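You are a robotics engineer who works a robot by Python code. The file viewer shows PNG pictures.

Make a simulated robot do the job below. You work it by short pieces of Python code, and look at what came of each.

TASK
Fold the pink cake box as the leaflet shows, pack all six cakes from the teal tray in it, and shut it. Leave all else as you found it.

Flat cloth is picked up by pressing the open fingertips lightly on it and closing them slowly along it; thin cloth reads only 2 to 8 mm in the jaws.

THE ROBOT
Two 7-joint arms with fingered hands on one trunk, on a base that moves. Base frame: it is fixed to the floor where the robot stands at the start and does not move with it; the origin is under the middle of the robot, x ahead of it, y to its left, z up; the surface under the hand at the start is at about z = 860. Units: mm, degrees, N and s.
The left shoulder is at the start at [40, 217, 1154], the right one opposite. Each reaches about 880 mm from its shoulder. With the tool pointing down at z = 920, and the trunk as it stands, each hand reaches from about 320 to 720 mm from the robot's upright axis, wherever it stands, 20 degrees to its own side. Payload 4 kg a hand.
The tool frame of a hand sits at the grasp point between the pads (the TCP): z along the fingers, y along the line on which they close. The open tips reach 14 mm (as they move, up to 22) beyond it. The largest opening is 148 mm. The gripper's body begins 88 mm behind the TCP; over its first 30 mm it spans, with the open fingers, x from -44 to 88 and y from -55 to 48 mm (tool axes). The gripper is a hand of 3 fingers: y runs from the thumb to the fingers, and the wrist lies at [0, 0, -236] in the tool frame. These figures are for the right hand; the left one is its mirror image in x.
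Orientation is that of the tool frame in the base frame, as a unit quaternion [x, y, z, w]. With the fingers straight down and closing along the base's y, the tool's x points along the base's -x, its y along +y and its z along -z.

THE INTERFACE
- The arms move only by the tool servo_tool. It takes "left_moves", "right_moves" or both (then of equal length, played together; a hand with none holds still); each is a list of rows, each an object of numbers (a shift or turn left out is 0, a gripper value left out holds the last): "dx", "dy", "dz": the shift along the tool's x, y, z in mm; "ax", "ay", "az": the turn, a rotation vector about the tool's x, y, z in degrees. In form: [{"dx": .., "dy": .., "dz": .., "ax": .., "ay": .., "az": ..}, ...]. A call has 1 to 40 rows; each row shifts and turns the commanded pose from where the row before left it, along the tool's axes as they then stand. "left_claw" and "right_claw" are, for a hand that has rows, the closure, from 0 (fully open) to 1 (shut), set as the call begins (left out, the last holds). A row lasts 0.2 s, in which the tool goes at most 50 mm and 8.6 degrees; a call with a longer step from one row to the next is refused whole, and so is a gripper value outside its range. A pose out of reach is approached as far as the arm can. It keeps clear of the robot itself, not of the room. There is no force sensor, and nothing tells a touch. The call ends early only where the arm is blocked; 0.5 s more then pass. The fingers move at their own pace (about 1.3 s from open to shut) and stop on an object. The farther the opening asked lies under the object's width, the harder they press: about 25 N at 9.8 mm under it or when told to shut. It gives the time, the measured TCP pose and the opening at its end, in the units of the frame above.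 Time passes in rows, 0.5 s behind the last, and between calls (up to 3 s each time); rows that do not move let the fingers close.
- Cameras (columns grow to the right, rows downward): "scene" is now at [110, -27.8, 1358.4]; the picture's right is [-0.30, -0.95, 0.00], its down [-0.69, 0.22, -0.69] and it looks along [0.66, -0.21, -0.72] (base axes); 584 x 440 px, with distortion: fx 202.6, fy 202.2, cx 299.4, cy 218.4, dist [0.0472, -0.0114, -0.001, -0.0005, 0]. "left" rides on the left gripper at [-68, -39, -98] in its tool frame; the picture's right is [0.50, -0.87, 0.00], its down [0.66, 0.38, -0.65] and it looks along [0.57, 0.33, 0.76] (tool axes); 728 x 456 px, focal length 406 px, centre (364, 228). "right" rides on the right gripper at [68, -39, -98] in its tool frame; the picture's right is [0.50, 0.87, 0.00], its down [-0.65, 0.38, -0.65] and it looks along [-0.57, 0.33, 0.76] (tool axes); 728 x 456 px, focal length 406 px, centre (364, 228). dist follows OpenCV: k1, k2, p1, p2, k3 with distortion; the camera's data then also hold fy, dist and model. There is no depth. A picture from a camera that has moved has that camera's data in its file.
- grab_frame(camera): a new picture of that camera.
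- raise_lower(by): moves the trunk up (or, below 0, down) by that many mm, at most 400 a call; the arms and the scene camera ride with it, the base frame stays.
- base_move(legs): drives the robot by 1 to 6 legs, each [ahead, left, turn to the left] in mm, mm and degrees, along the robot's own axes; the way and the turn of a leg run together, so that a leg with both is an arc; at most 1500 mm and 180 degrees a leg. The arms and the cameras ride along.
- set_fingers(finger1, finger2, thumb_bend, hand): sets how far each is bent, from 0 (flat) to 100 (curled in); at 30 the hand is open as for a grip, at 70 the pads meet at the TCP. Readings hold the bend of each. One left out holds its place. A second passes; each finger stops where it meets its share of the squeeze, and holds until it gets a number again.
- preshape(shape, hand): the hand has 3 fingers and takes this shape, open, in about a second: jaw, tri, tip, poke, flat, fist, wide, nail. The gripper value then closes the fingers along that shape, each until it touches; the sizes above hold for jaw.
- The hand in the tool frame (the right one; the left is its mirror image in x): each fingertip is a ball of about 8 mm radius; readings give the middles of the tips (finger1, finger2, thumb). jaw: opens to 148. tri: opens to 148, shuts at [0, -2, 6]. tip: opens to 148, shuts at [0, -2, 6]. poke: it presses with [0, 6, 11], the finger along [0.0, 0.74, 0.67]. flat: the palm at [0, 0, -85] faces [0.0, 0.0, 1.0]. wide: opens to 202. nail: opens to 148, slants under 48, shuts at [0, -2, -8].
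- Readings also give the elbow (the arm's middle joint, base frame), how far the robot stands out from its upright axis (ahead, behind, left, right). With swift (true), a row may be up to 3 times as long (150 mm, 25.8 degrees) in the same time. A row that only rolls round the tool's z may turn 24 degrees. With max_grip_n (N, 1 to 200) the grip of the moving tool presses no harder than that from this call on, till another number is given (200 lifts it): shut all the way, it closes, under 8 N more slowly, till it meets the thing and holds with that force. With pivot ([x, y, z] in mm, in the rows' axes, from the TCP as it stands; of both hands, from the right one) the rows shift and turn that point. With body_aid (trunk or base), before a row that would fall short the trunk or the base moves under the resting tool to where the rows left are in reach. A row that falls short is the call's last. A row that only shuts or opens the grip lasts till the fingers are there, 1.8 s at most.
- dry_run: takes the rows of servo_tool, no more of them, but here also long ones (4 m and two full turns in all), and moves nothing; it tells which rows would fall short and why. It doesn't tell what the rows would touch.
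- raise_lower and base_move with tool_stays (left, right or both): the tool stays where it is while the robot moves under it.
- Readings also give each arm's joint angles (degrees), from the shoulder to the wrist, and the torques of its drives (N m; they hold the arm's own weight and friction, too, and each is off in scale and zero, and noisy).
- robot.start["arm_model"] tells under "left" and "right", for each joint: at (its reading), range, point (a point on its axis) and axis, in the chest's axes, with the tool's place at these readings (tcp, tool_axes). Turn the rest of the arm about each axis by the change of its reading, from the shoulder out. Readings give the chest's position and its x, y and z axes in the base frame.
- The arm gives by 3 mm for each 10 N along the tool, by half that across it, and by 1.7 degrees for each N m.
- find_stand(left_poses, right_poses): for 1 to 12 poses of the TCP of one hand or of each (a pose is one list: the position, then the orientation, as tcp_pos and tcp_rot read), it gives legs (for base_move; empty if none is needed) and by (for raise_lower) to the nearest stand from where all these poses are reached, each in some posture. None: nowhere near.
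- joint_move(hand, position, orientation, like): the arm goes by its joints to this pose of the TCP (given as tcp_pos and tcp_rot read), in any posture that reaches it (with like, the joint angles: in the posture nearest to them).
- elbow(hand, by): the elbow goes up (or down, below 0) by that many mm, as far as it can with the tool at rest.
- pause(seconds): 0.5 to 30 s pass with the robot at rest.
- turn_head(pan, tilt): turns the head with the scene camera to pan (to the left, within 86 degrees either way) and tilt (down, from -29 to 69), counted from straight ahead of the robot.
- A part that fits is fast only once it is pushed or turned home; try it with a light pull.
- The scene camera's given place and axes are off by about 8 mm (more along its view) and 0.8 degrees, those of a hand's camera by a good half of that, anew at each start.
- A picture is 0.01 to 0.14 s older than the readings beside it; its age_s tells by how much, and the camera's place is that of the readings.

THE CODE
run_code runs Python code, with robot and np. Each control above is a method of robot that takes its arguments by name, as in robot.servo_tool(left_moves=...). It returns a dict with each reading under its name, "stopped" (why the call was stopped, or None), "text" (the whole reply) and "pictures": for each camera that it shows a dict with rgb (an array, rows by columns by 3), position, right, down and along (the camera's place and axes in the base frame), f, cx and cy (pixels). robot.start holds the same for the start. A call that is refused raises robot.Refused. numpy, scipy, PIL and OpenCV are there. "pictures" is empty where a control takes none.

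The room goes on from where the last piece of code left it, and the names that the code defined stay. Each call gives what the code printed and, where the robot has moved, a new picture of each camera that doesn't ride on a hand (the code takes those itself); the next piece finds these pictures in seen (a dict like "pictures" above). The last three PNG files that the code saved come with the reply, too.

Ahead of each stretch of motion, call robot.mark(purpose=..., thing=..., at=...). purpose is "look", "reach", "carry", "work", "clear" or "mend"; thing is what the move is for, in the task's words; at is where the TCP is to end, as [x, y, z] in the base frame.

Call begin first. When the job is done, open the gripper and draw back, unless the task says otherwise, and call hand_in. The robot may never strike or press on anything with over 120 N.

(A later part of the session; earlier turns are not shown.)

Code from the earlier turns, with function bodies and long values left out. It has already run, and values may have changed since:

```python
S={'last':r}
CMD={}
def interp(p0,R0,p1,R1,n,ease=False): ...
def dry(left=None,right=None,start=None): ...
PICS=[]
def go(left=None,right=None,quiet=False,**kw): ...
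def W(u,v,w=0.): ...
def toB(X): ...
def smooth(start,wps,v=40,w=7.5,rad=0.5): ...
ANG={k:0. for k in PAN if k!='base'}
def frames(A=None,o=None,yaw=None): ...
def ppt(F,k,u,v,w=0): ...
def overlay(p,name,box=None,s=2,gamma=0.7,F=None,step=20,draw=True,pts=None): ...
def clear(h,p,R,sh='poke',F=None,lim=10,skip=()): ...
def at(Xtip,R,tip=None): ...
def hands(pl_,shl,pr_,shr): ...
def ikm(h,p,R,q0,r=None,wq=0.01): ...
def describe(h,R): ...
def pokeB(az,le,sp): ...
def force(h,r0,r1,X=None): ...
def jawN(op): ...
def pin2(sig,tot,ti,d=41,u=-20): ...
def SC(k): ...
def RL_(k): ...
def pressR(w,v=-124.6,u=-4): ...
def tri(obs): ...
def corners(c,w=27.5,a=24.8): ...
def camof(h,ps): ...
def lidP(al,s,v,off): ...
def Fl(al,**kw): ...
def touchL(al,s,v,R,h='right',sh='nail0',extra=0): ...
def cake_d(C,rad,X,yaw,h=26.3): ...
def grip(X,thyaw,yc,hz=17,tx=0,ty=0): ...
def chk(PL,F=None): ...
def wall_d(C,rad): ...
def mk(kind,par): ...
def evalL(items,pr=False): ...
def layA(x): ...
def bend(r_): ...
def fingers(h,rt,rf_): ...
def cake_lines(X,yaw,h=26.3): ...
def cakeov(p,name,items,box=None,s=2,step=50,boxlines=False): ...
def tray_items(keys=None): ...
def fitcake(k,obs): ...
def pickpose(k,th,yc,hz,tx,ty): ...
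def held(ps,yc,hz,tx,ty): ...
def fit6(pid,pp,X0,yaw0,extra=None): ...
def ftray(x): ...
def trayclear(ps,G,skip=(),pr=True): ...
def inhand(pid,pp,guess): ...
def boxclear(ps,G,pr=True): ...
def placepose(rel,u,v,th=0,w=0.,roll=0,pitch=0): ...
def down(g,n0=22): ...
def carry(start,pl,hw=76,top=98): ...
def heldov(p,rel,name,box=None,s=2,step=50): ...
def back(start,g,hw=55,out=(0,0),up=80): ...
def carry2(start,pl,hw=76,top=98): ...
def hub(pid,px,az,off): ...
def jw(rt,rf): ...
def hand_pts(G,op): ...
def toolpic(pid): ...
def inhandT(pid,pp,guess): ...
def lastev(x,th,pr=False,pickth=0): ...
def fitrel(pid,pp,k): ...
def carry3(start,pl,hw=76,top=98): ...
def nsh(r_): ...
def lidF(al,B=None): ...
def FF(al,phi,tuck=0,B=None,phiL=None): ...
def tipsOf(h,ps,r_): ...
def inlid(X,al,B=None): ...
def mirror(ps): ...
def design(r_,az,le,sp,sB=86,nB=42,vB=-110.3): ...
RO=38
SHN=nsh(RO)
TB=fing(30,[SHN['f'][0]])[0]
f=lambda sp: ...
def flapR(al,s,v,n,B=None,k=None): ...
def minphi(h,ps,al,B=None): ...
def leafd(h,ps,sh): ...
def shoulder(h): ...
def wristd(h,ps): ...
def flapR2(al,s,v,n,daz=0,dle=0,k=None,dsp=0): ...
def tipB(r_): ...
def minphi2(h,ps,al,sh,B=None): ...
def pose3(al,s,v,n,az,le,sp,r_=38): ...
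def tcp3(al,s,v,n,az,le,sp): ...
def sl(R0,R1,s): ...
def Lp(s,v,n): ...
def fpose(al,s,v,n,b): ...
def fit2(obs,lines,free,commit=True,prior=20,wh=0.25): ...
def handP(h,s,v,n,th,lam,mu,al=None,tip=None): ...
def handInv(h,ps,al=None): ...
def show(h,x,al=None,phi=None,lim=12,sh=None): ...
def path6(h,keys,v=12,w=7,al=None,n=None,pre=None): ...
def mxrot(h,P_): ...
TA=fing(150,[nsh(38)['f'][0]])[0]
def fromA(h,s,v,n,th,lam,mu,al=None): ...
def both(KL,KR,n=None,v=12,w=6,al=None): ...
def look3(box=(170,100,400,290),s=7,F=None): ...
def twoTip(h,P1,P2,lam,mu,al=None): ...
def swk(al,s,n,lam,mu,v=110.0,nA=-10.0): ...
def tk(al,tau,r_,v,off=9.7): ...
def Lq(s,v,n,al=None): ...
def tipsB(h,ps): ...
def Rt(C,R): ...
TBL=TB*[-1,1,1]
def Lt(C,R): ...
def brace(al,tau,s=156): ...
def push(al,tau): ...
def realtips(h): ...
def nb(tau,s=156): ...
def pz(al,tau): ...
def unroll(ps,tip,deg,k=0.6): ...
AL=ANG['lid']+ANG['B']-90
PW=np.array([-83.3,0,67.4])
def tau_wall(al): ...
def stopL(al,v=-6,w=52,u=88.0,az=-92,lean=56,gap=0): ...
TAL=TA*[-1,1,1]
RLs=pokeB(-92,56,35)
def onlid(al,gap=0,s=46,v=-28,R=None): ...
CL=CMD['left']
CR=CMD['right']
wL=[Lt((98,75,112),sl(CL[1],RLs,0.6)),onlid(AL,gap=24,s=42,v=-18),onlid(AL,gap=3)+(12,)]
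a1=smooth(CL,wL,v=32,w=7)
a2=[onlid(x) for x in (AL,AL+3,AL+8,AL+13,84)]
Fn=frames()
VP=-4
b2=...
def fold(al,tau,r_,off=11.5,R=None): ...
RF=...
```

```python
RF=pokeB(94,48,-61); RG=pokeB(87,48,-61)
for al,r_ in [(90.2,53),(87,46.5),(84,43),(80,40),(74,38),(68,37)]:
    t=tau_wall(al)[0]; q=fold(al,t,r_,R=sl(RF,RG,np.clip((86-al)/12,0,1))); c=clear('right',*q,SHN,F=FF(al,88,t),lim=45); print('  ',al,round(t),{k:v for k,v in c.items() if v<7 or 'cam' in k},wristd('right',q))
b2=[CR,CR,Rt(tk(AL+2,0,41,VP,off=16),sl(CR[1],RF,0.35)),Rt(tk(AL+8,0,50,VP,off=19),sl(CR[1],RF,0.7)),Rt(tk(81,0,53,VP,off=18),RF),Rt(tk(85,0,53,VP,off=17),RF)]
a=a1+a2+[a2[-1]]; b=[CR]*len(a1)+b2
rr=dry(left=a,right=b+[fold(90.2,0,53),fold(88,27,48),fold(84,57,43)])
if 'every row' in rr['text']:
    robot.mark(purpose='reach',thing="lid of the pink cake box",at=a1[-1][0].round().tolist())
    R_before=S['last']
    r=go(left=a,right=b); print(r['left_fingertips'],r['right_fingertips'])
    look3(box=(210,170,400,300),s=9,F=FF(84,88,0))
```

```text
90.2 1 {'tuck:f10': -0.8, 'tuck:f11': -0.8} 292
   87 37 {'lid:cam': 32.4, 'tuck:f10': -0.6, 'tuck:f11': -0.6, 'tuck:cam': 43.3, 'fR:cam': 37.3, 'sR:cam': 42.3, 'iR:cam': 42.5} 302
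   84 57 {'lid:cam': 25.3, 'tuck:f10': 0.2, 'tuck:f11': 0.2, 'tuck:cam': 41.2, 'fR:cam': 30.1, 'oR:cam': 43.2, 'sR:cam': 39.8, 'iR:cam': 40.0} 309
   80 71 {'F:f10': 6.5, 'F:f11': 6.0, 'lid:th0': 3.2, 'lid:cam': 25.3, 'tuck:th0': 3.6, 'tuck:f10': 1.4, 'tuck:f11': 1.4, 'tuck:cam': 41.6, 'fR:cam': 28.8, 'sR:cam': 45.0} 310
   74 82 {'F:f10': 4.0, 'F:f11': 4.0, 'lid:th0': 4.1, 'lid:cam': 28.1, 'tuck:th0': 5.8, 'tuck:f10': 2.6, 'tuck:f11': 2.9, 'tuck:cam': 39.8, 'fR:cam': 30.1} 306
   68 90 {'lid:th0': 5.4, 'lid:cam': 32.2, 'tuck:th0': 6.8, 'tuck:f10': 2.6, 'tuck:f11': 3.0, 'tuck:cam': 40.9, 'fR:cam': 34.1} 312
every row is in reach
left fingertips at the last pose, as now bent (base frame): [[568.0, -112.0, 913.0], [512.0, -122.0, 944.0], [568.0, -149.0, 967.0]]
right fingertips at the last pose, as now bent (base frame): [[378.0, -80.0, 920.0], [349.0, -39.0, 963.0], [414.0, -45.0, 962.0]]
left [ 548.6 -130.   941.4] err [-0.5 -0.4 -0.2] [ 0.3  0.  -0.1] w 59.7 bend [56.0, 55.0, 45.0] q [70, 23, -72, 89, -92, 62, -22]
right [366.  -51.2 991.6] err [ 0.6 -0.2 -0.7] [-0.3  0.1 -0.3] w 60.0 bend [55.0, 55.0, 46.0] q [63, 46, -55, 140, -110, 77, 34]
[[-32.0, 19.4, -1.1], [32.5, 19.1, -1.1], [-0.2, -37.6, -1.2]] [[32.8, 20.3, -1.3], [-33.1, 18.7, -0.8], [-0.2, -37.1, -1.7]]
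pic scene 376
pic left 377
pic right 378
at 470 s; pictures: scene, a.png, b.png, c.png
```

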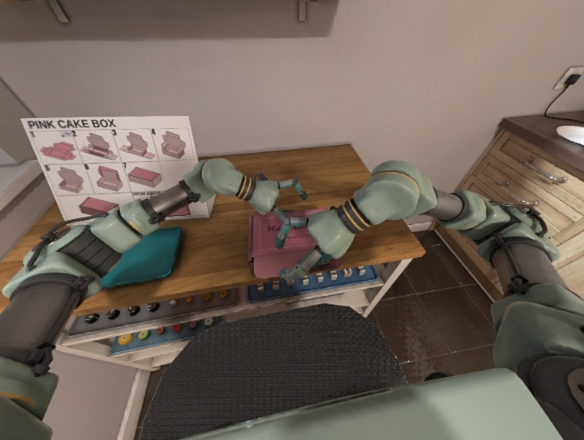

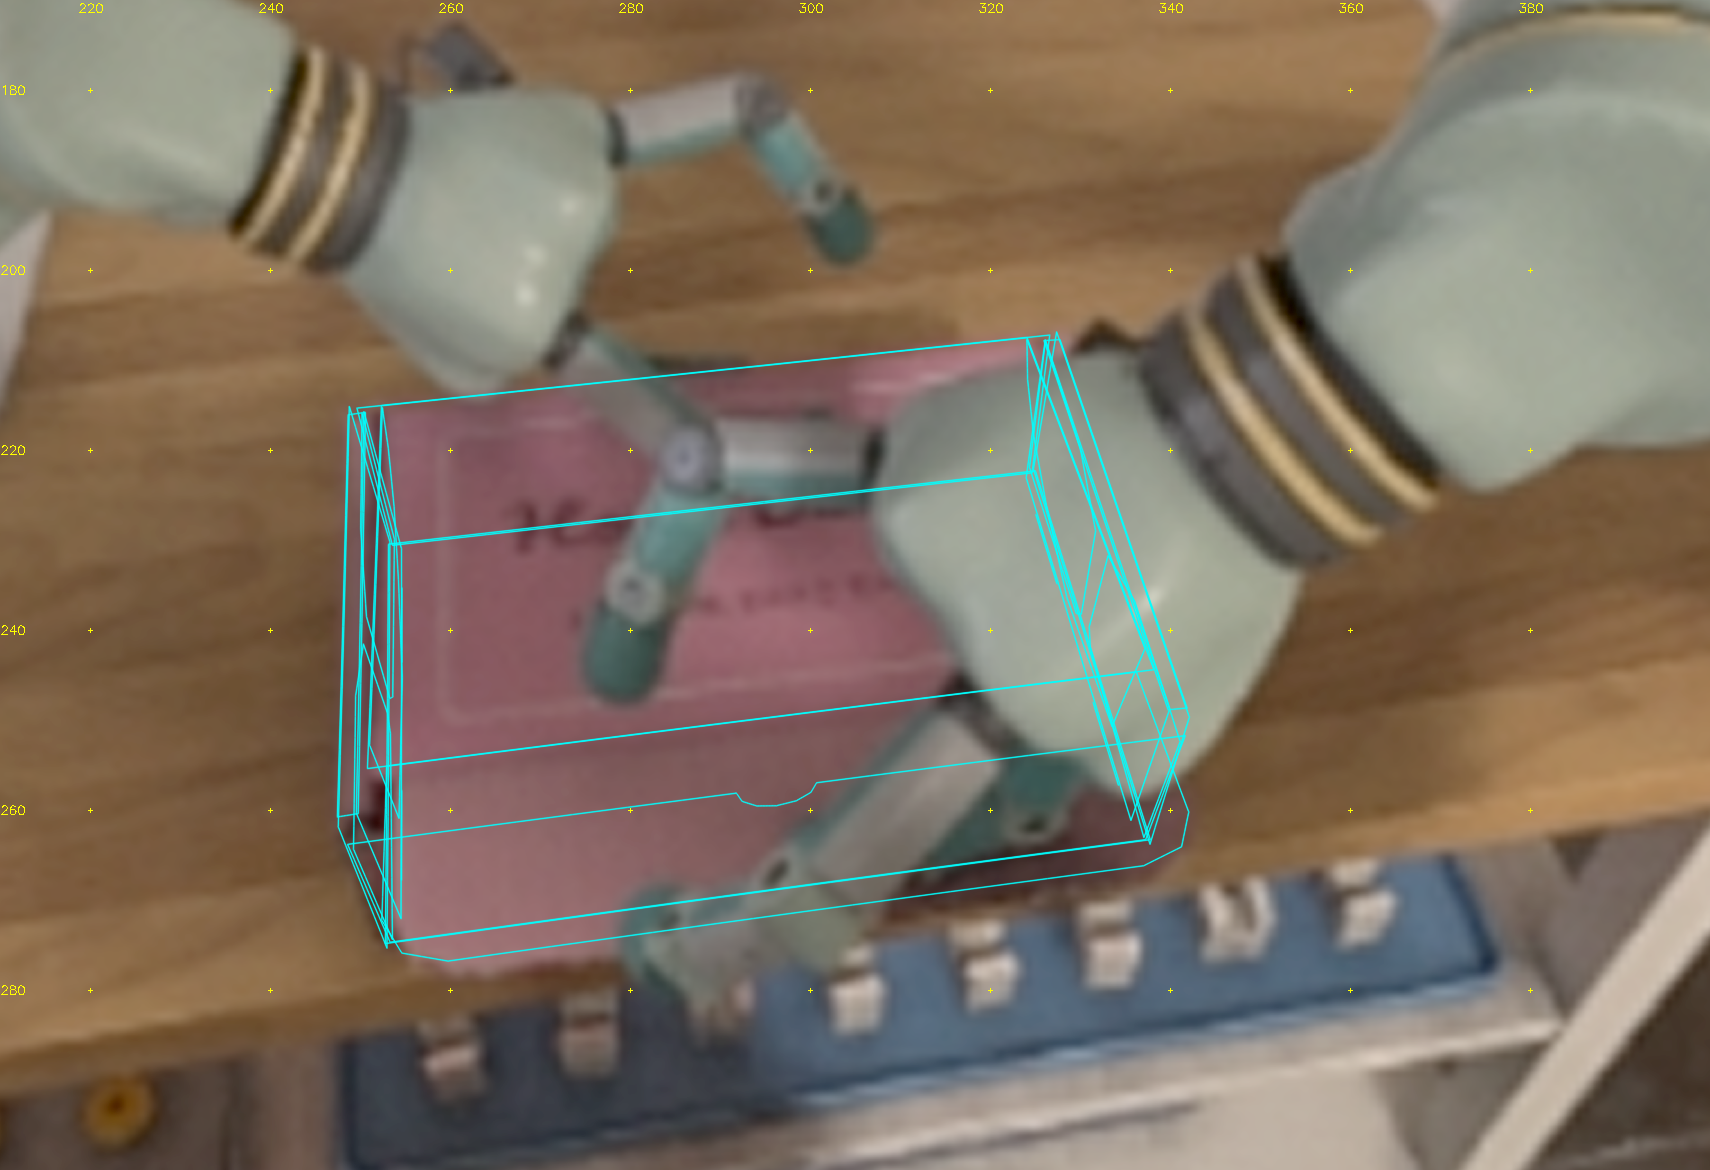

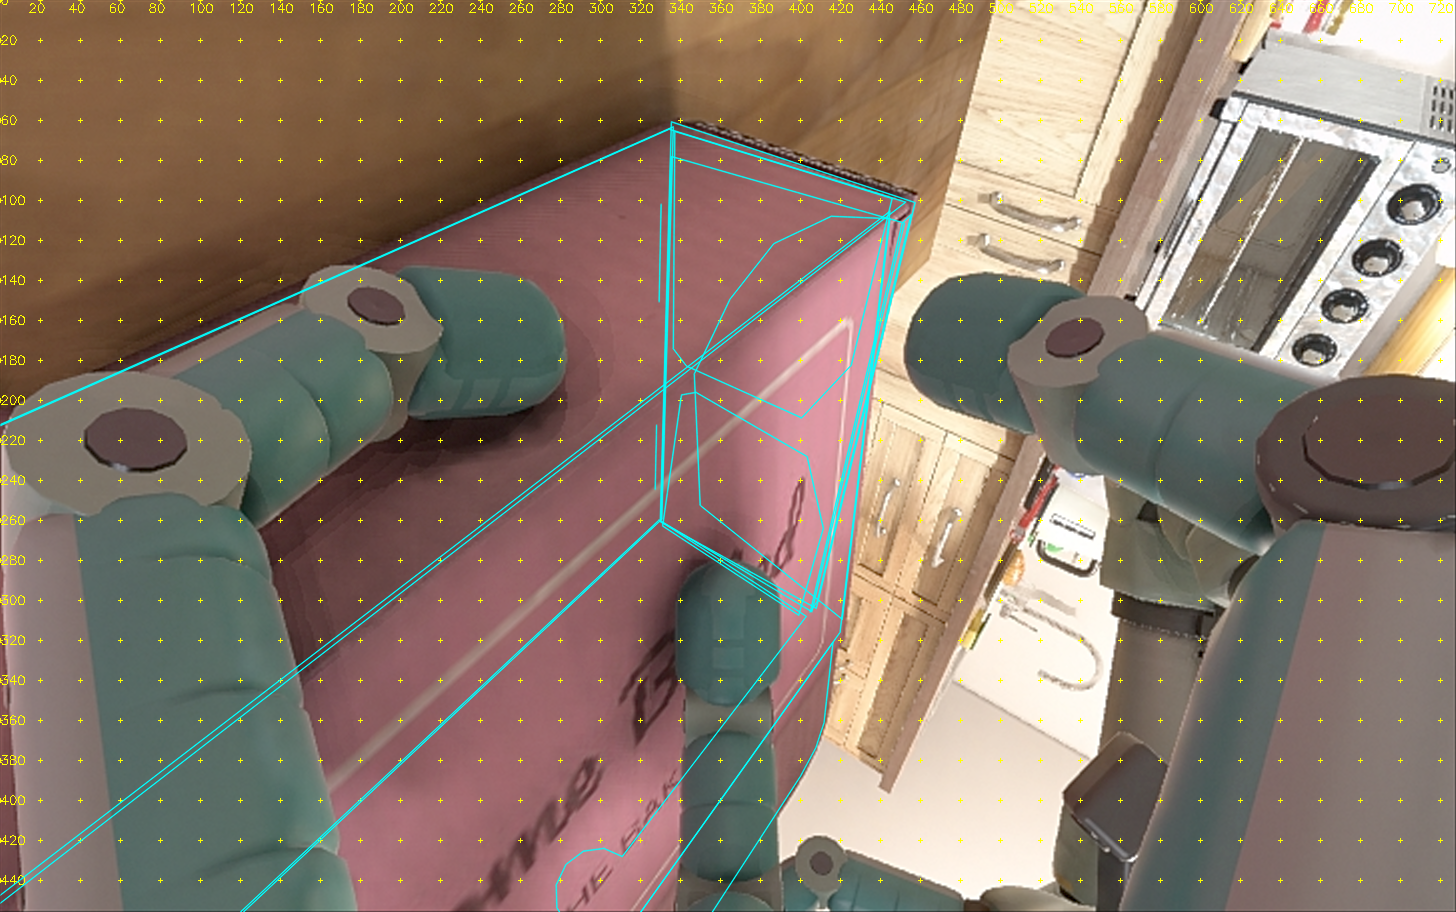

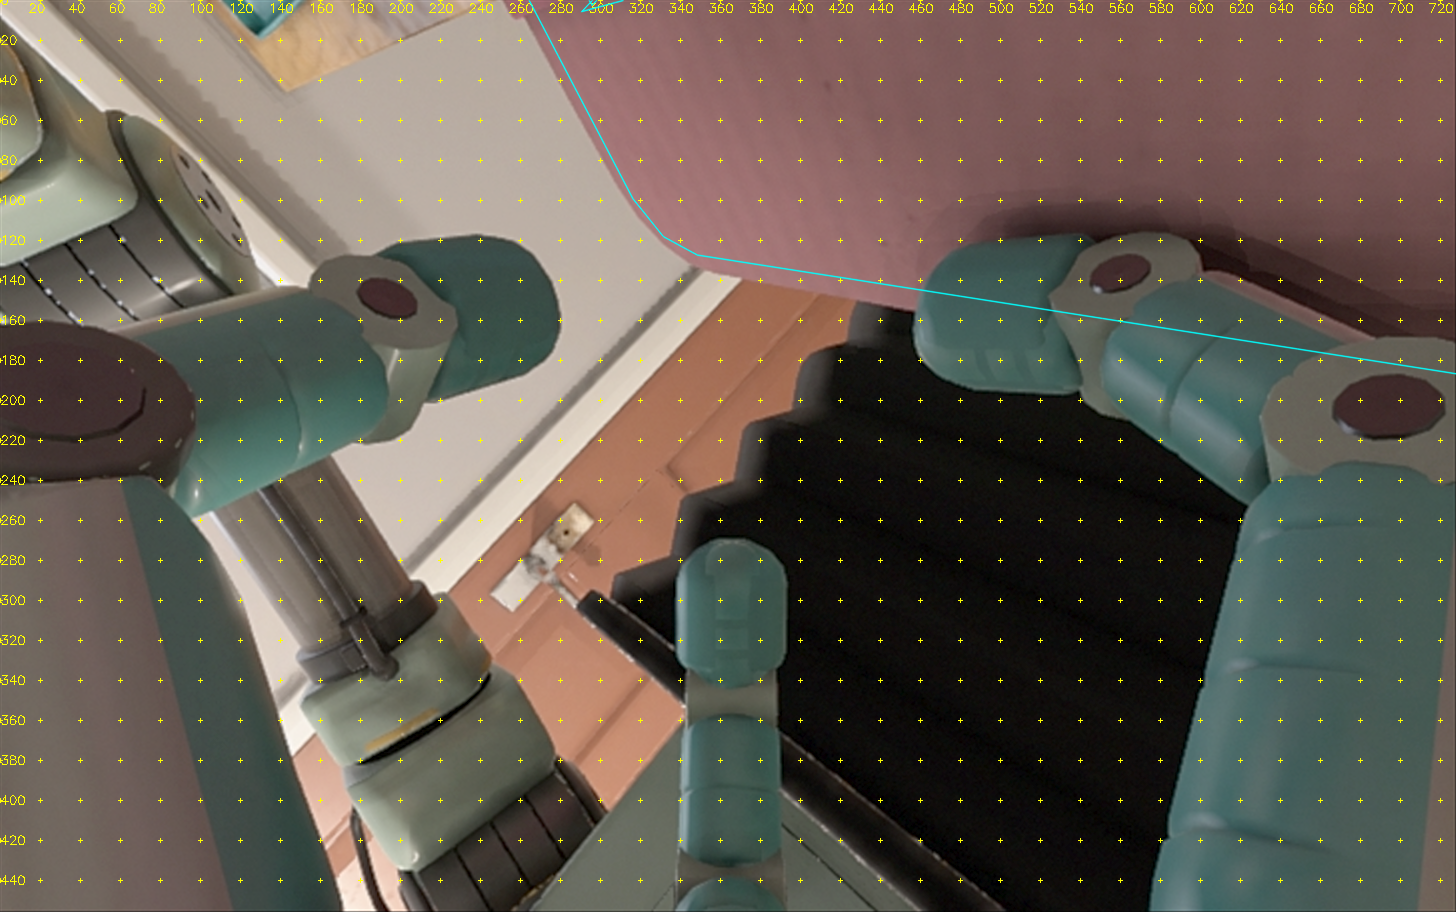

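```python
b=[fold(86.5,0,52.5,off=13),fold(89,0,52.5,off=12),fold(90.2,2,52),fold(89.6,9,51),fold(89,16,50),fold(88.4,23,48.7),fold(87.7,30,47.5),fold(87,37,46.4),fold(86.2,43.5,45.3),fold(85.3,49,44.4),fold(84.7,53,43.8)]
print([tipsB('right',q)['f1'] for q in b])
R_before=S['last']
robot.mark(purpose='work',thing="front tuck of the box's lid",at=b[-1][0].round().tolist())
r=go(right=b); print(r['left_fingertips'],r['right_fingertips']); force('right',R_before,r)
look3(box=(210,170,400,300),s=9,F=FF(84.7,88,53))
```

```text
[[-122, -4, 93], [-123, -4, 84], [-123, -4, 77], [-123, -4, 73], [-122, -4, 69], [-120, -4, 65], [-118, -4, 62], [-116, -4, 59], [-113, -4, 58], [-110, -4, 57], [-108, -4, 57]]
left [ 548.3 -130.1  941.7] err [-0.8 -0.5  0.1] [ 0.4 -0.  -0.1] w 60.4 bend [55.0, 55.0, 45.0] q [70, 23, -72, 89, -92, 62, -23]
right [376.2 -51.9 947.5] err [-2.4  1.2  0.6] [-0.1  0.2 -0.6] w 60.2 bend [55.0, 55.0, 46.0] q [57, 47, -59, 137, -113, 74, 30]
[[-33.4, 18.1, -1.4], [32.5, 19.1, -1.1], [-0.2, -37.6, -1.2]] [[31.7, 20.4, -1.0], [-33.1, 18.7, -0.8], [-0.2, -37.1, -1.7]]
right pushes with (box frame) [ 5.1  1.7 -5. ] res [-1.73  0.77  0.32  1.99 -0.39 -0.03 -0.18]
pic scene 379
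pic left 380
pic right 381
at 473 s; pictures: scene, a.png, b.png, c.png
```

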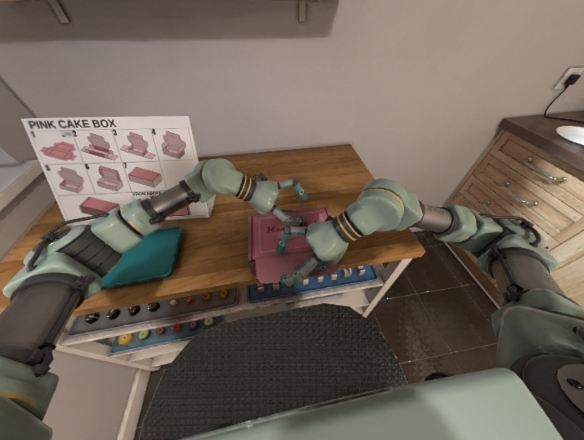

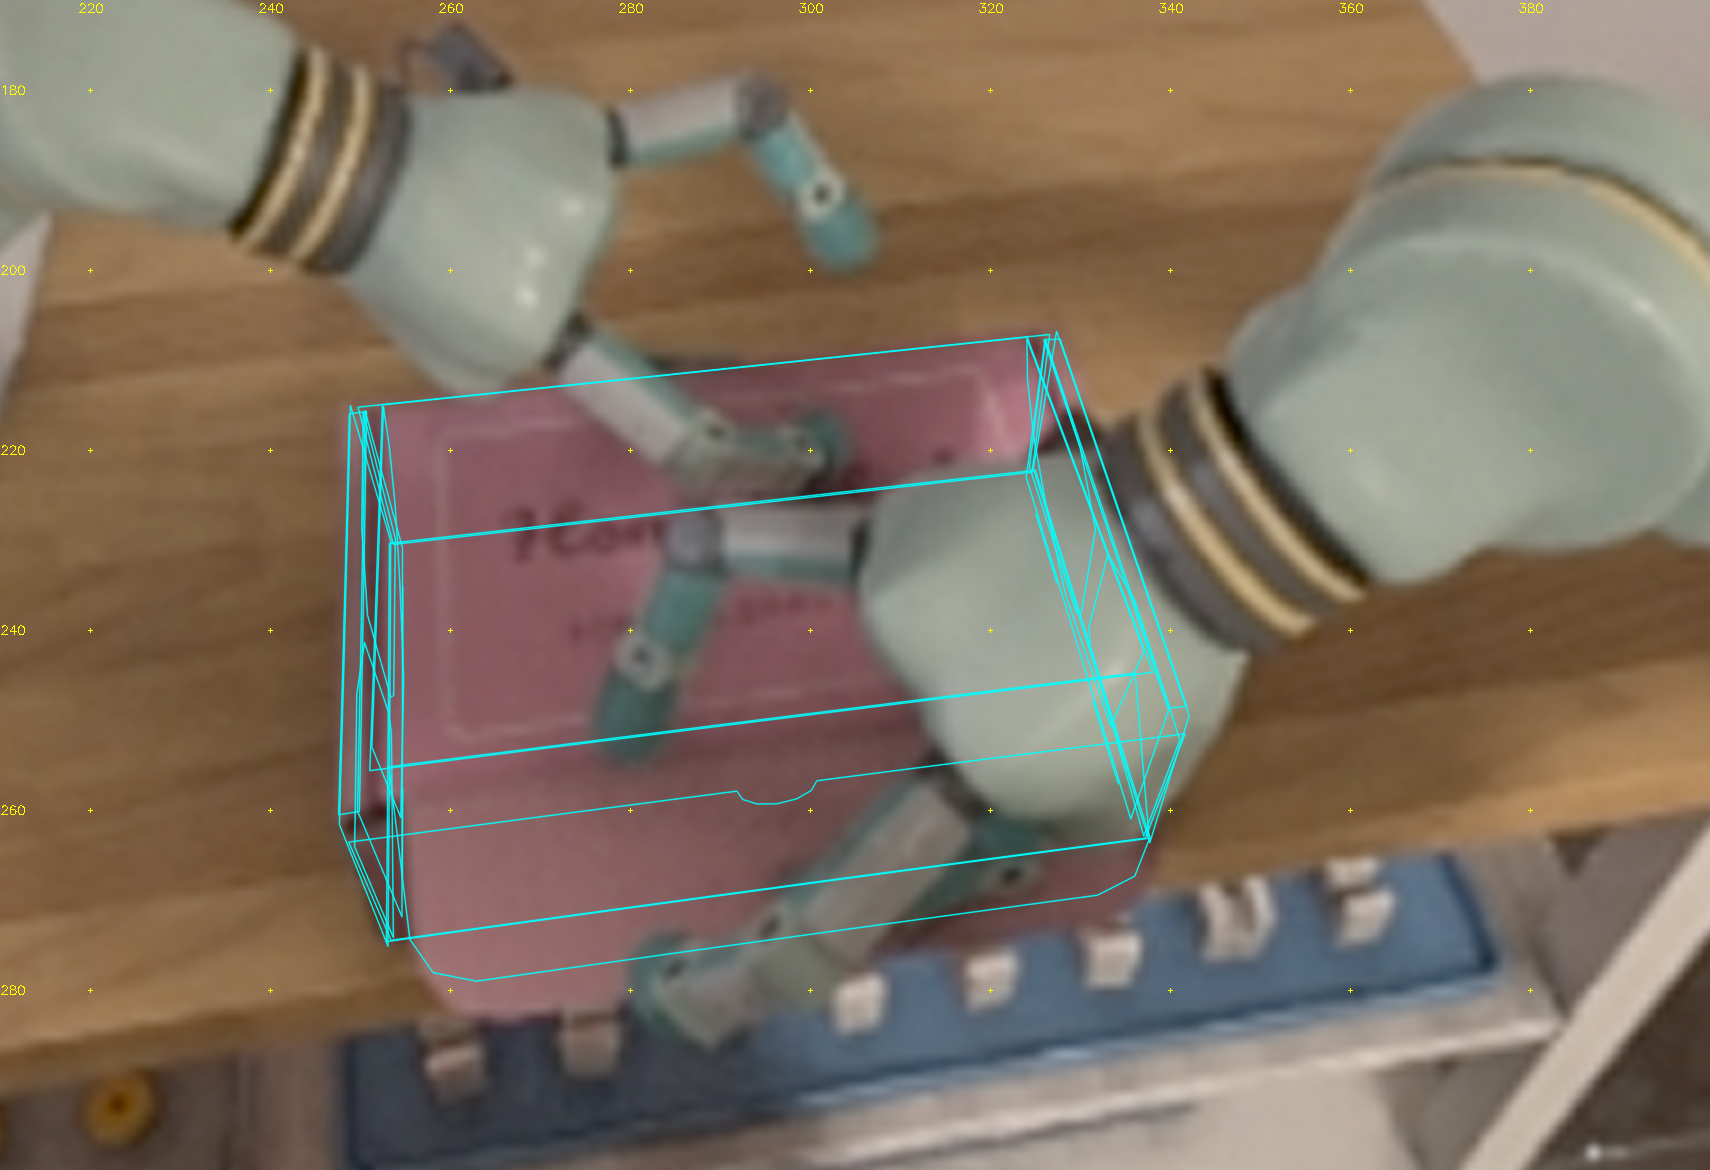

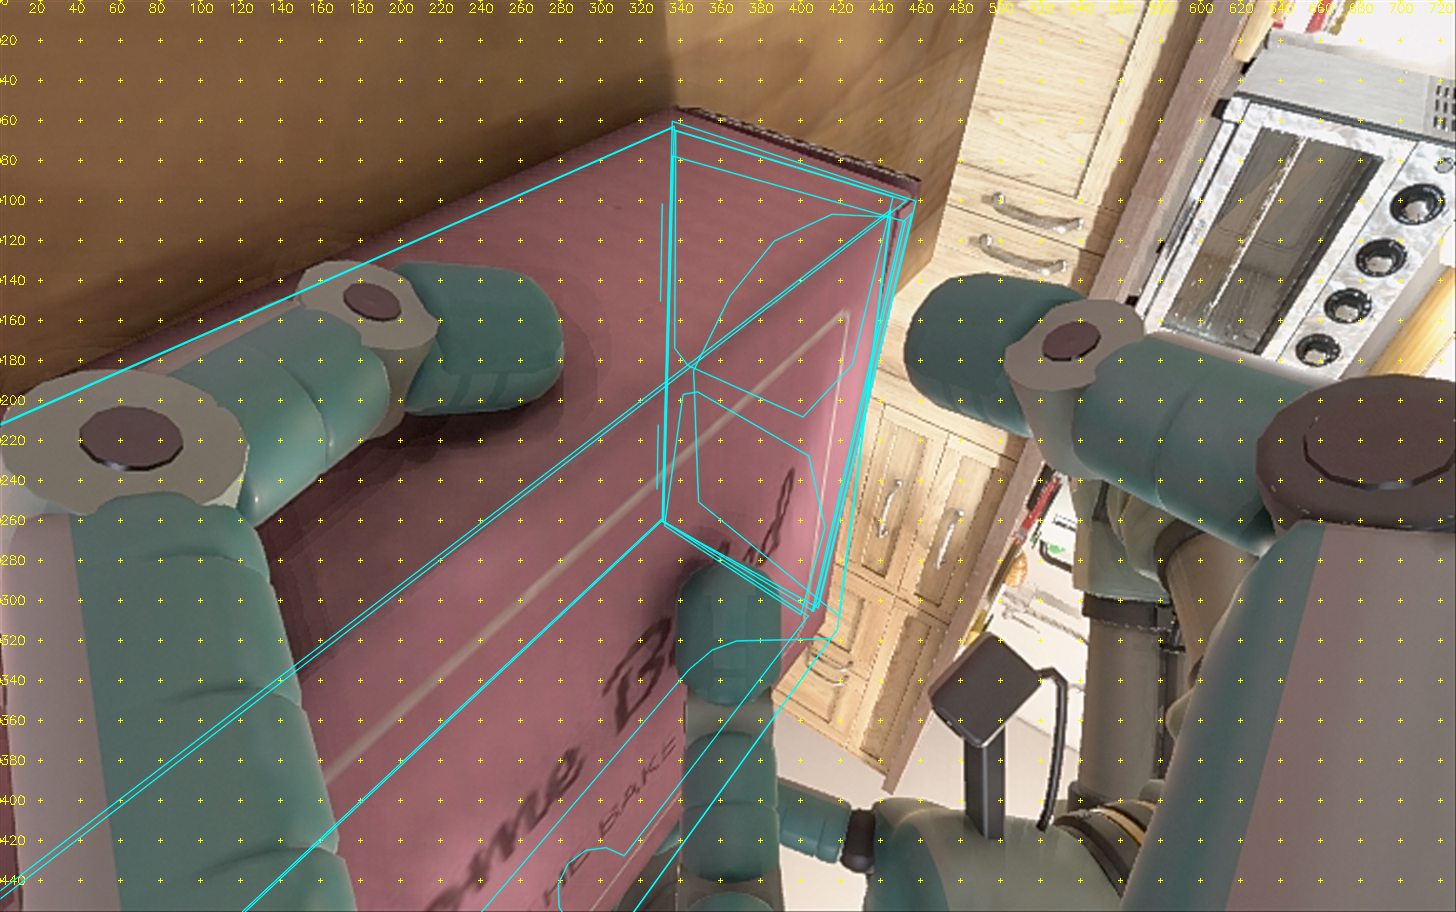

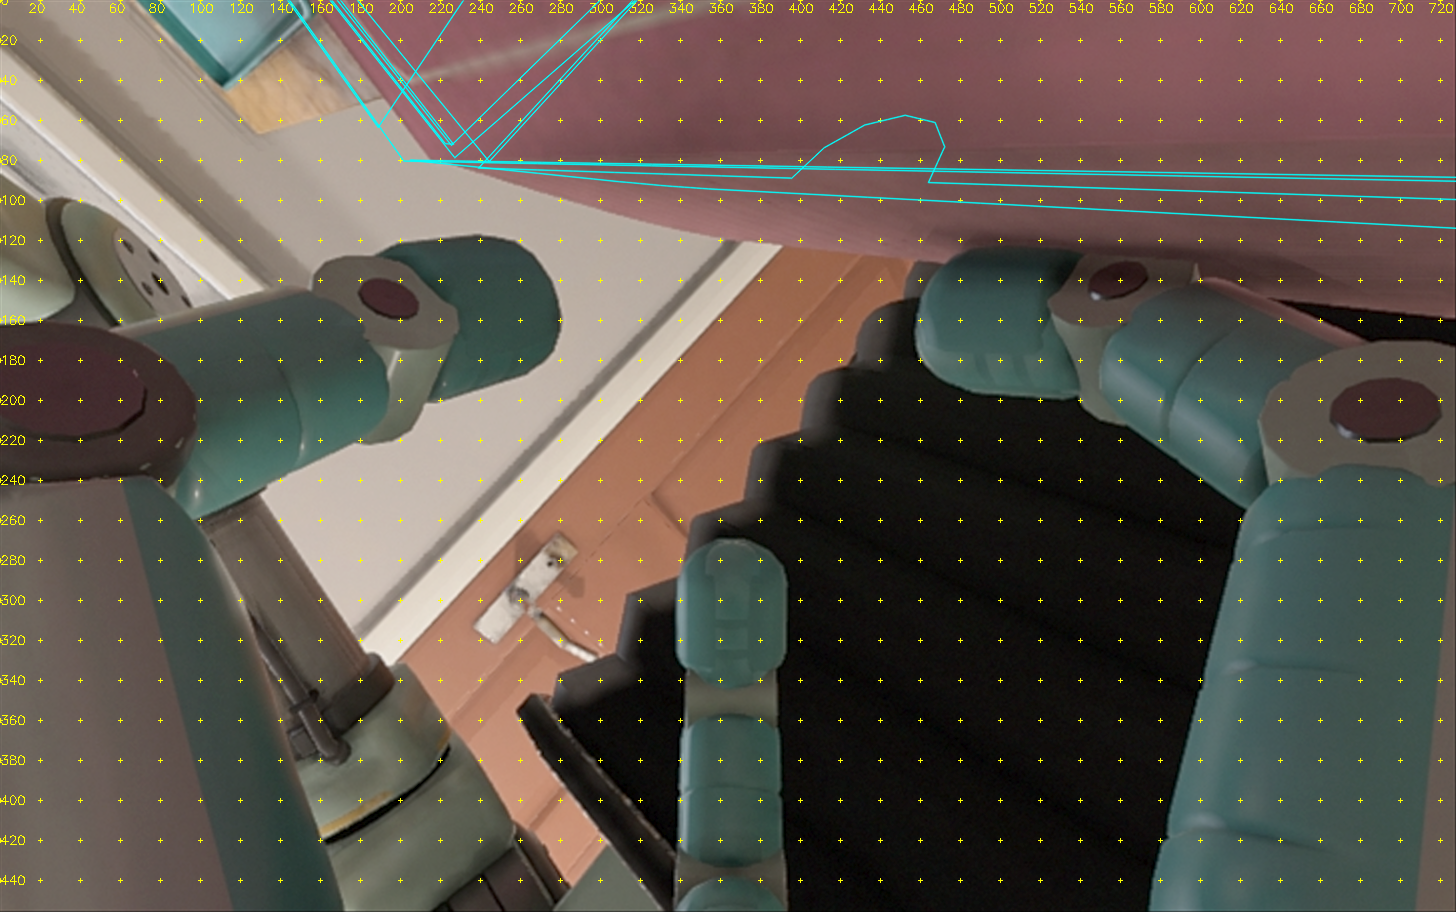

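```python
ANG['lid']=90+87-ANG['B']; ANG['tuck']=40
OB={379:{('lid',294,107,-1.7):(252.5,259),('lid',145,107,-1.7):(252.8,214.5),('lid',145,-107,-1.7):(324.5,207)},380:{('B',144.5,-114.7,-1.7):(455,97),('B',76,-114.7,-1.7):(336,58)},381:{('lid',294,107,-1.7):(215,80)}}
LN=[(379,'tuck',(356,-80,-0.8),(356,80,-0.8),[(264,283),(279,281.7),(315,275),(330,272.8)]),(381,'tuck',(356,-30,-1.7),(356,80,-1.7),[(380,122),(450,130),(725,158)]),(381,'tuck',(295,102,-1.7),(335,102,-1.7),[(280,99),(330,112)]),(381,'lid',(150,107,-1.7),(280,107,-1.7),[(157,0)]),(380,'lid',(293,-100,-1.7),(293,0,-1.7),[(400,329),(388,347)]),(380,'B',(76,-100,-1.7),(76,0,-1.7),[(150,137),(250,92)])]
fit2(OB,LN,['x','y','yaw','lid','B','tuck'])
AL=ANG['lid']+ANG['B']-90; F=frames()
print(lidF(AL)[0],toB(ppt(F,'lid',293,0,0)),toB(ppt(F,'tuck',356,0,0)))
for h in CMD: print(h,[((x-F['tuck'][1])@F['tuck'][0]).round(1).tolist() for x in realtips(h)],[toB(x).round(1).tolist() for x in realtips(h)],tipsB(h,CMD[h]),describe(h,CMD[h][1]))
overlay(PICS[379],'a.png',(235,195,360,295),12); overlay(PICS[380],'b.png',None,2); overlay(PICS[381],'c.png',None,2)
```

```text
res [-0.3, -1.3, -0.2, 0.5, -0.1, -0.0, -0.1, -0.4, -0.0, -0.5, 0.5, 0.4, 0.1, -0.9, 0.4, 0.4, -0.3, -0.3, 0.4, 0.4, -0.0, -0.1, 0.1, -0.1, 0.1, 0.3]
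[484.4 -92.9 861.8] -8.23 {'B': 90.0, 'lid': 87.0, 'tuck': 40.4} alpha 87.0 T [-133.5    8.     0. ]
[75.58949566 -0.         68.09993786] [-72.32591273   0.          75.51280148] [-122.03146235    0.           37.03019853]
left [[180.8, -8.1, 114.1], [206.5, -26.7, 56.3], [146.1, -45.0, 73.7]] [[86.4, -8.1, 52.6], [31.0, -26.7, 83.0], [89.5, -45.0, 105.9]] {'th': [90, -45, 106], 'f1': [86, -8, 52], 'f2': [31, -27, 83]} (-93, 56, 35)
right [[336.8, -1.0, -12.3], [336.1, 36.2, -65.4], [285.2, 37.6, -25.4]] [[-114.2, -1.0, 58.5], [-145.9, 36.2, 101.1], [-81.1, 37.6, 100.2]] {'th': [-78, 38, 99], 'f1': [-109, -1, 57], 'f2': [-144, 35, 100]} (93, 48, -61)
at 473 s; pictures: a.png, b.png, c.png
```

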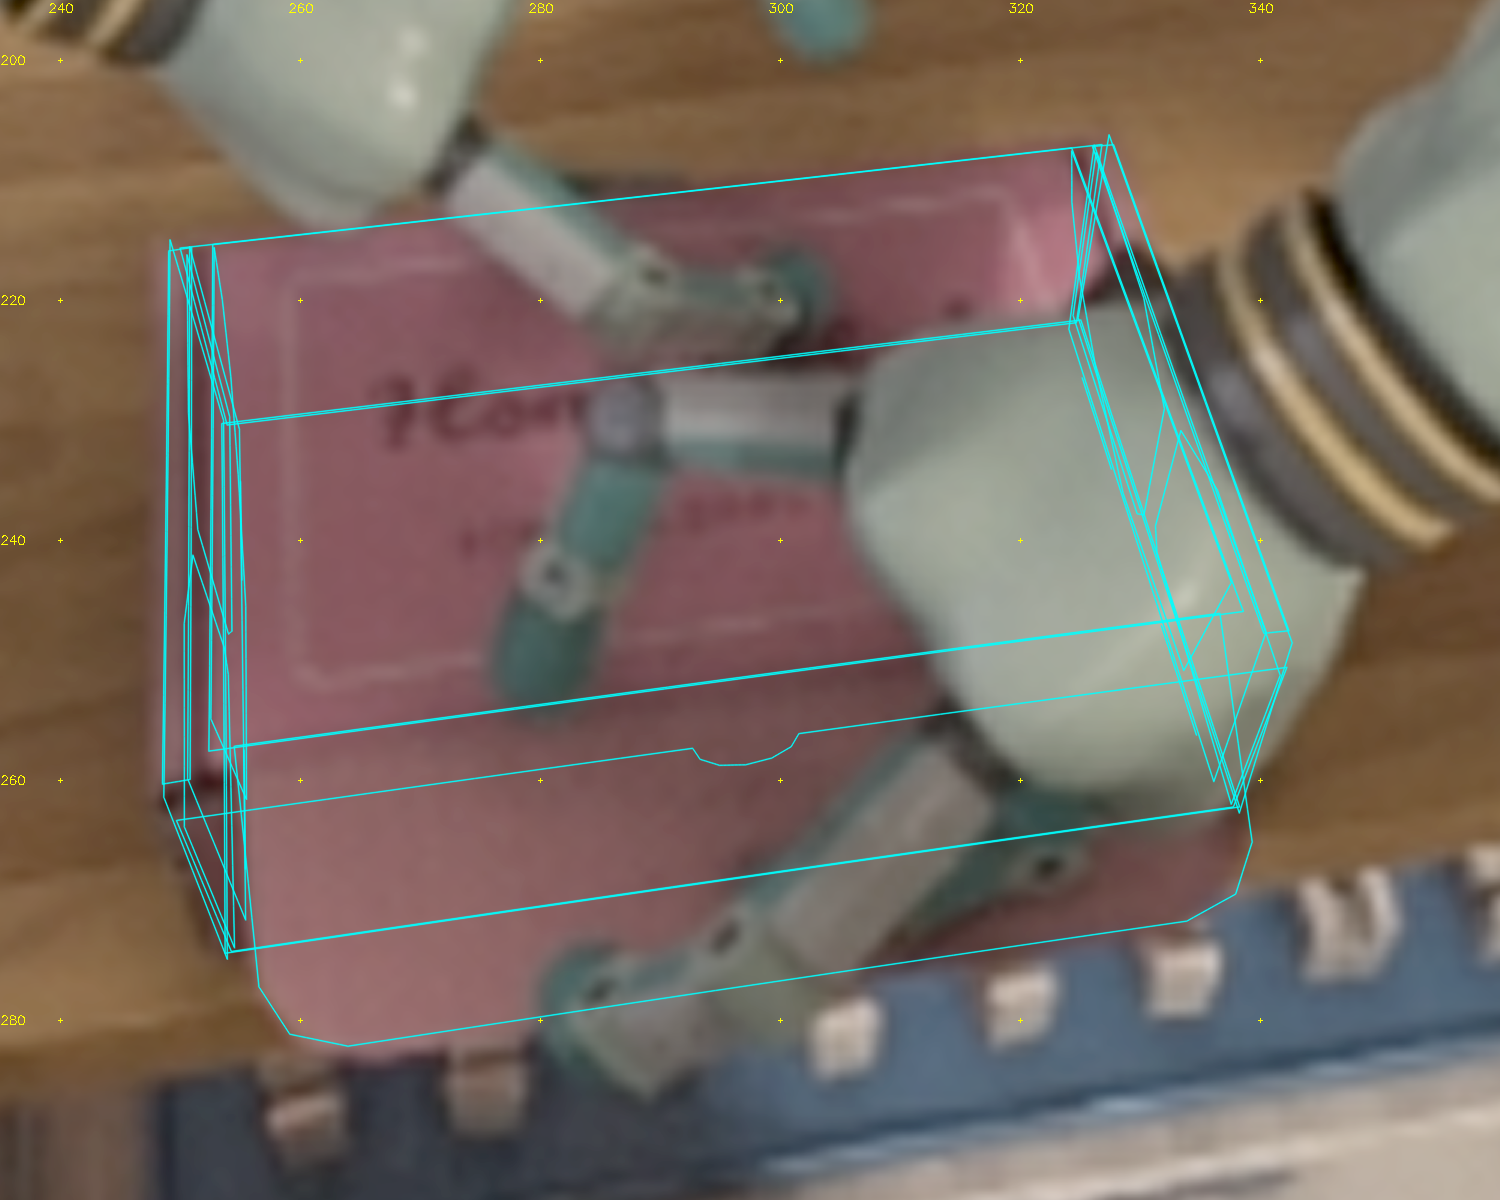

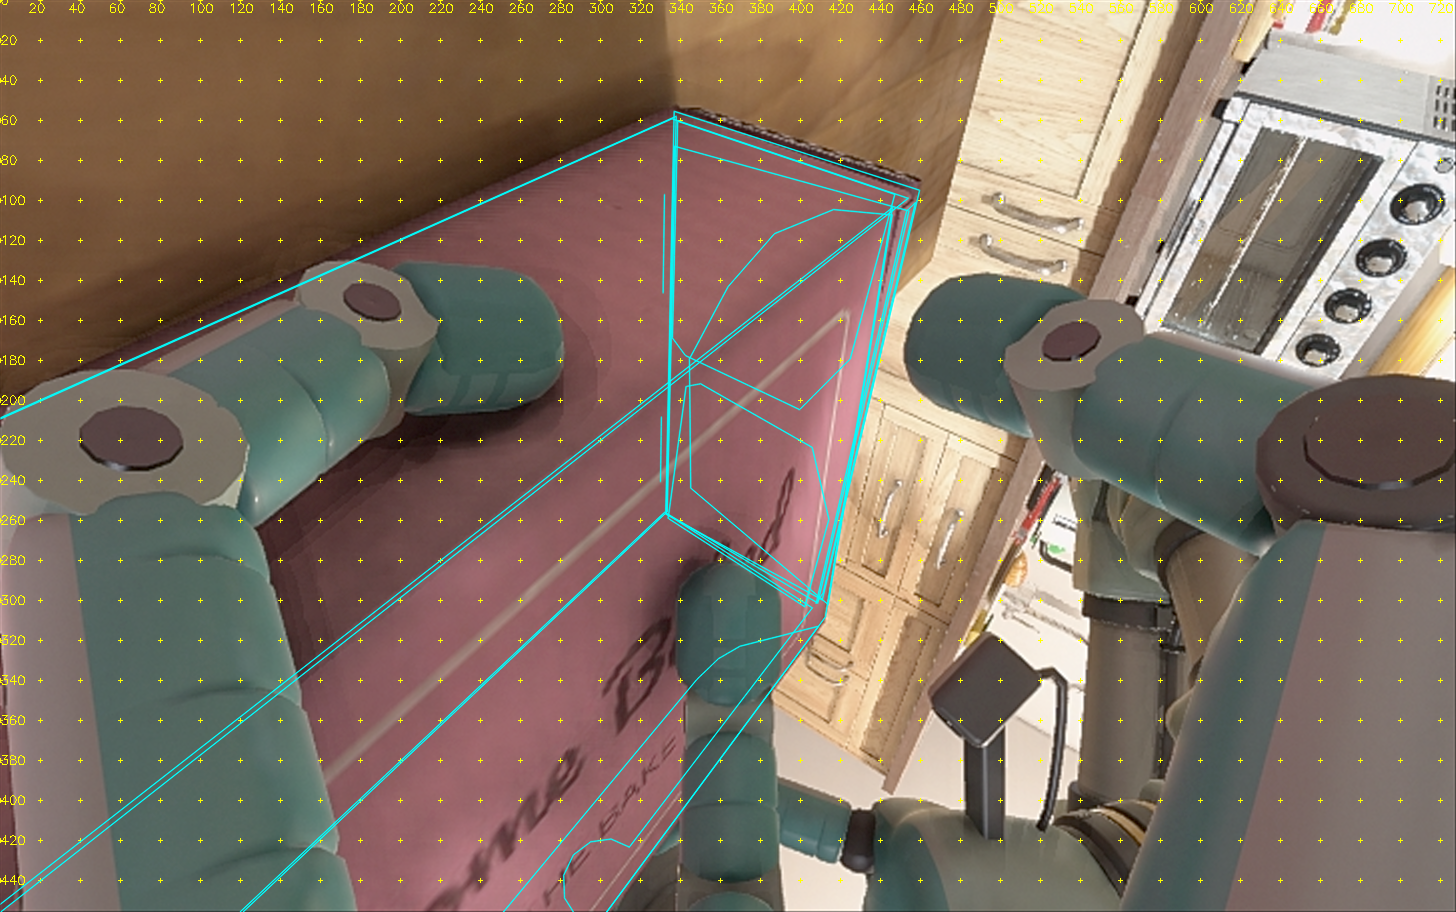

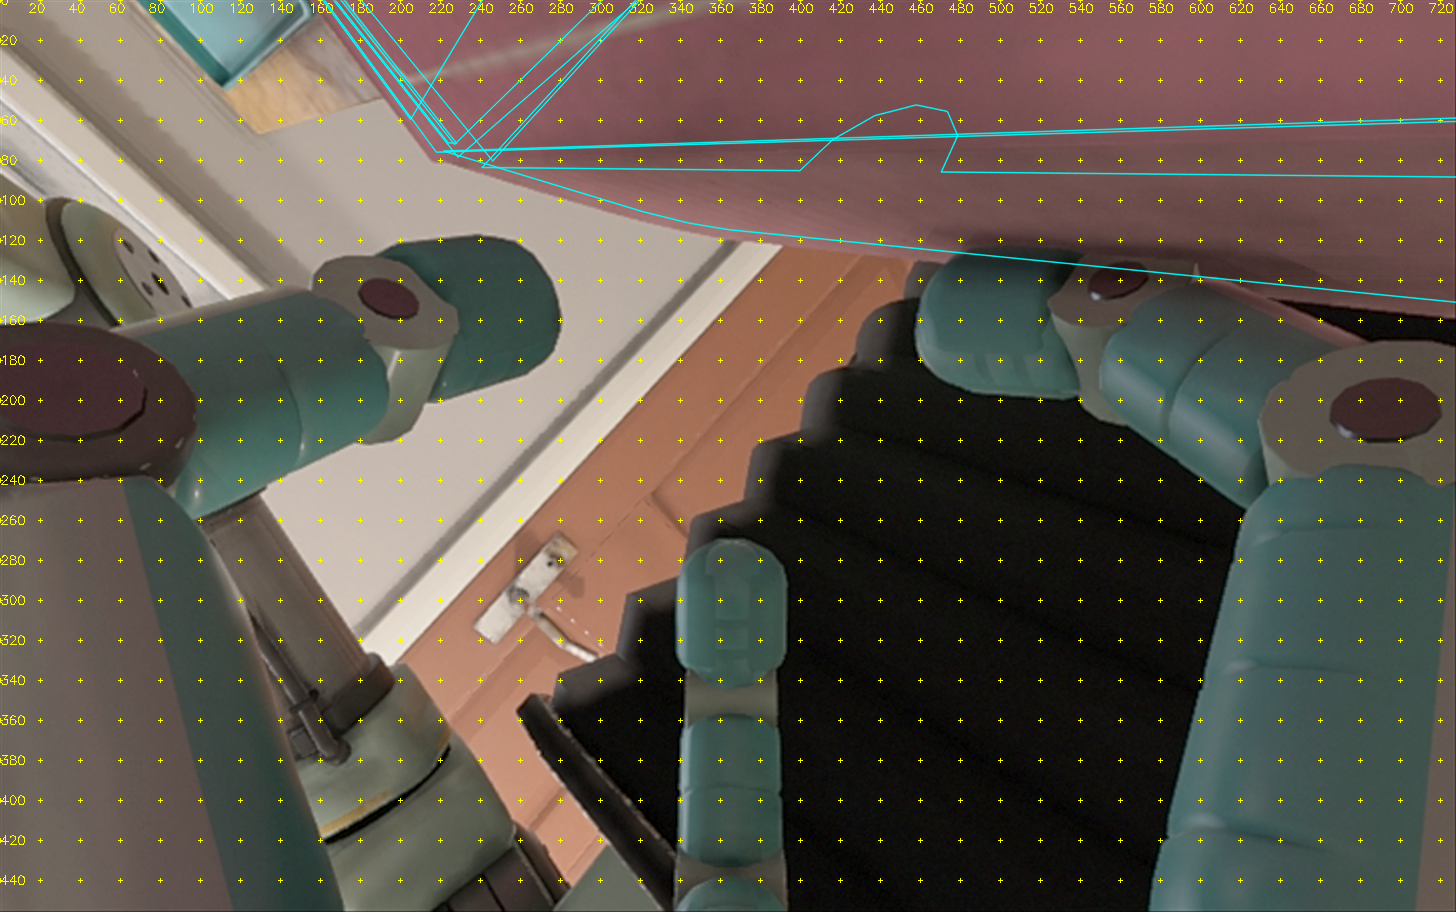

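```python
CL=CMD['left']; CR=CMD['right']; VP=-1
C0=toB(CR[0]+CR[1].apply(TB)); print(C0.round(1),tk(87,40.4,44.3,VP,off=12.3).round(1))
def tkc(al,tau,r_,comp=3.0,off=11.5): return tk(al,tau,r_,VP,off=off-comp)
seq=[(86,0,43.3,4),(84.5,1,42,3.5),(82.5,2,40.8,3),(80,3,39.6,3),(77,4,38.6,3),(73.5,5,37.7,3),(70,5,37,3),(66.5,5,36.4,3),(64,5,36,3),(62.5,5,35.8,3)]
b=[];FS=[]
for al,d,r_,c in seq:
    t=tau_wall(al)[0]-d; b.append(Rt(tkc(al,t,r_,c),sl(CR[1],RG,np.clip((86-al)/14,0,1)))); FS.append(FF(al,88,t))
f1L=toB(CL[0]+CL[1].apply(TBL)); eL=Lt(f1L+[0,0,1],pokeB(-96,56,61))
a=interp(*CL,*eL,6,ease=True); a+= [eL]*(len(b)-len(a))
for (al,d,r_,c),p,q,F_ in zip(seq,a,b,FS):
    c_=clear('right',*q,SHN,F=F_,lim=30)
    print(al,round(tau_wall(al)[0]-d),tipsB('right',q)['f1'],{k:v for k,v in c_.items() if v<6 or 'cam' in k},clear('left',*p,SHN,F=F_,lim=6),hands(p,SHN,q,SHN))
rr=dry(left=a,right=b)
```

```text
[-109.5   -1.5   57.1] [-115.4   -1.    58.7]
86 50 [-108, -1, 53] {'lid:cam': 24.1, 'tuck:f10': -4.2, 'tuck:f11': -4.2, 'tuck:f12': 4.6} {'B:f10': 0.5, 'lid:f20': 4.0} (49.1, 'f21', 'th1')
84.5 58 [-104, -1, 54] {'lid:th0': 3.8, 'lid:cam': 22.9, 'tuck:th0': 3.9, 'tuck:f10': -3.2, 'tuck:f11': -3.2, 'tuck:f12': 4.3, 'fR:cam': 29.2} {'B:f10': 0.6} (47.9, 'f21', 'th1')
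82.5 65 [-101, -1, 57] {'lid:th0': 2.5, 'lid:cam': 23.1, 'tuck:th0': 2.8, 'tuck:f10': -2.2, 'tuck:f11': -2.2, 'tuck:f12': 4.5, 'fR:cam': 28.7} {'B:f10': 0.6, 'B:f11': 5.8} (48.7, 'f21', 'th1')
80 71 [-97, -1, 63] {'F:f10': 5.7, 'F:f11': 4.8, 'lid:th0': 2.4, 'lid:cam': 24.4, 'tuck:th0': 3.6, 'tuck:f10': -1.6, 'tuck:f11': -1.6, 'tuck:f12': 4.8, 'fR:cam': 29.2} {'B:f10': 0.6, 'B:f11': 4.4} (50.6, 'f21', 'th1')
77 76 [-94, -1, 71] {'F:f10': 2.7, 'F:f11': 2.9, 'lid:th0': 3.2, 'lid:cam': 26.6, 'tuck:th0': 5.1, 'tuck:f10': -1.0, 'tuck:f11': -1.0, 'tuck:f12': 5.6} {'B:f10': 0.5, 'B:f11': 3.2, 'B:f12': 5.4} (53.1, 'f21', 'th1')
73.5 80 [-91, -1, 80] {'F:f10': 4.9, 'F:f11': 4.9, 'lid:th0': 4.7, 'lid:cam': 29.0, 'tuck:f10': -0.4, 'tuck:f11': -0.3} {'B:f10': 0.4, 'B:f11': 2.4, 'B:f12': 4.5, 'lid:f12': 5.4} (55.2, 'f21', 'th1')
70 84 [-88, -1, 89] {'lid:th0': 5.8, 'tuck:f10': -0.4, 'tuck:f11': -0.0} {'B:f10': 0.4, 'B:f11': 2.4, 'B:f12': 4.5, 'lid:f12': 5.3} (55.4, 'f21', 'th1')
66.5 88 [-84, -1, 98] {'tuck:f10': -0.4, 'tuck:f11': -0.0} {'B:f10': 0.4, 'B:f11': 2.4, 'B:f12': 4.5, 'lid:f12': 5.3} (56.2, 'f21', 'th1')
64 90 [-81, -1, 105] {'tuck:f10': -0.4, 'tuck:f11': -0.0} {'B:f10': 0.4, 'B:f11': 2.4, 'B:f12': 4.5, 'lid:f12': 5.3} (56.8, 'f22', 'th1')
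62.5 91 [-80, -1, 108] {'tuck:f10': -0.4, 'tuck:f11': -0.1} {'B:f10': 0.4, 'B:f11': 2.4, 'B:f12': 4.5, 'lid:f12': 5.3} (56.9, 'f22', 'th1')
every row is in reach
left fingertips at the last pose, as now bent (base frame): [[570.0, -112.0, 914.0], [530.0, -135.0, 961.0], [594.0, -151.0, 961.0]]
right fingertips at the last pose, as now bent (base frame): [[404.0, -83.0, 971.0], [381.0, -39.0, 1014.0], [446.0, -53.0, 1013.0]]
at 473 s; pictures: scene
```

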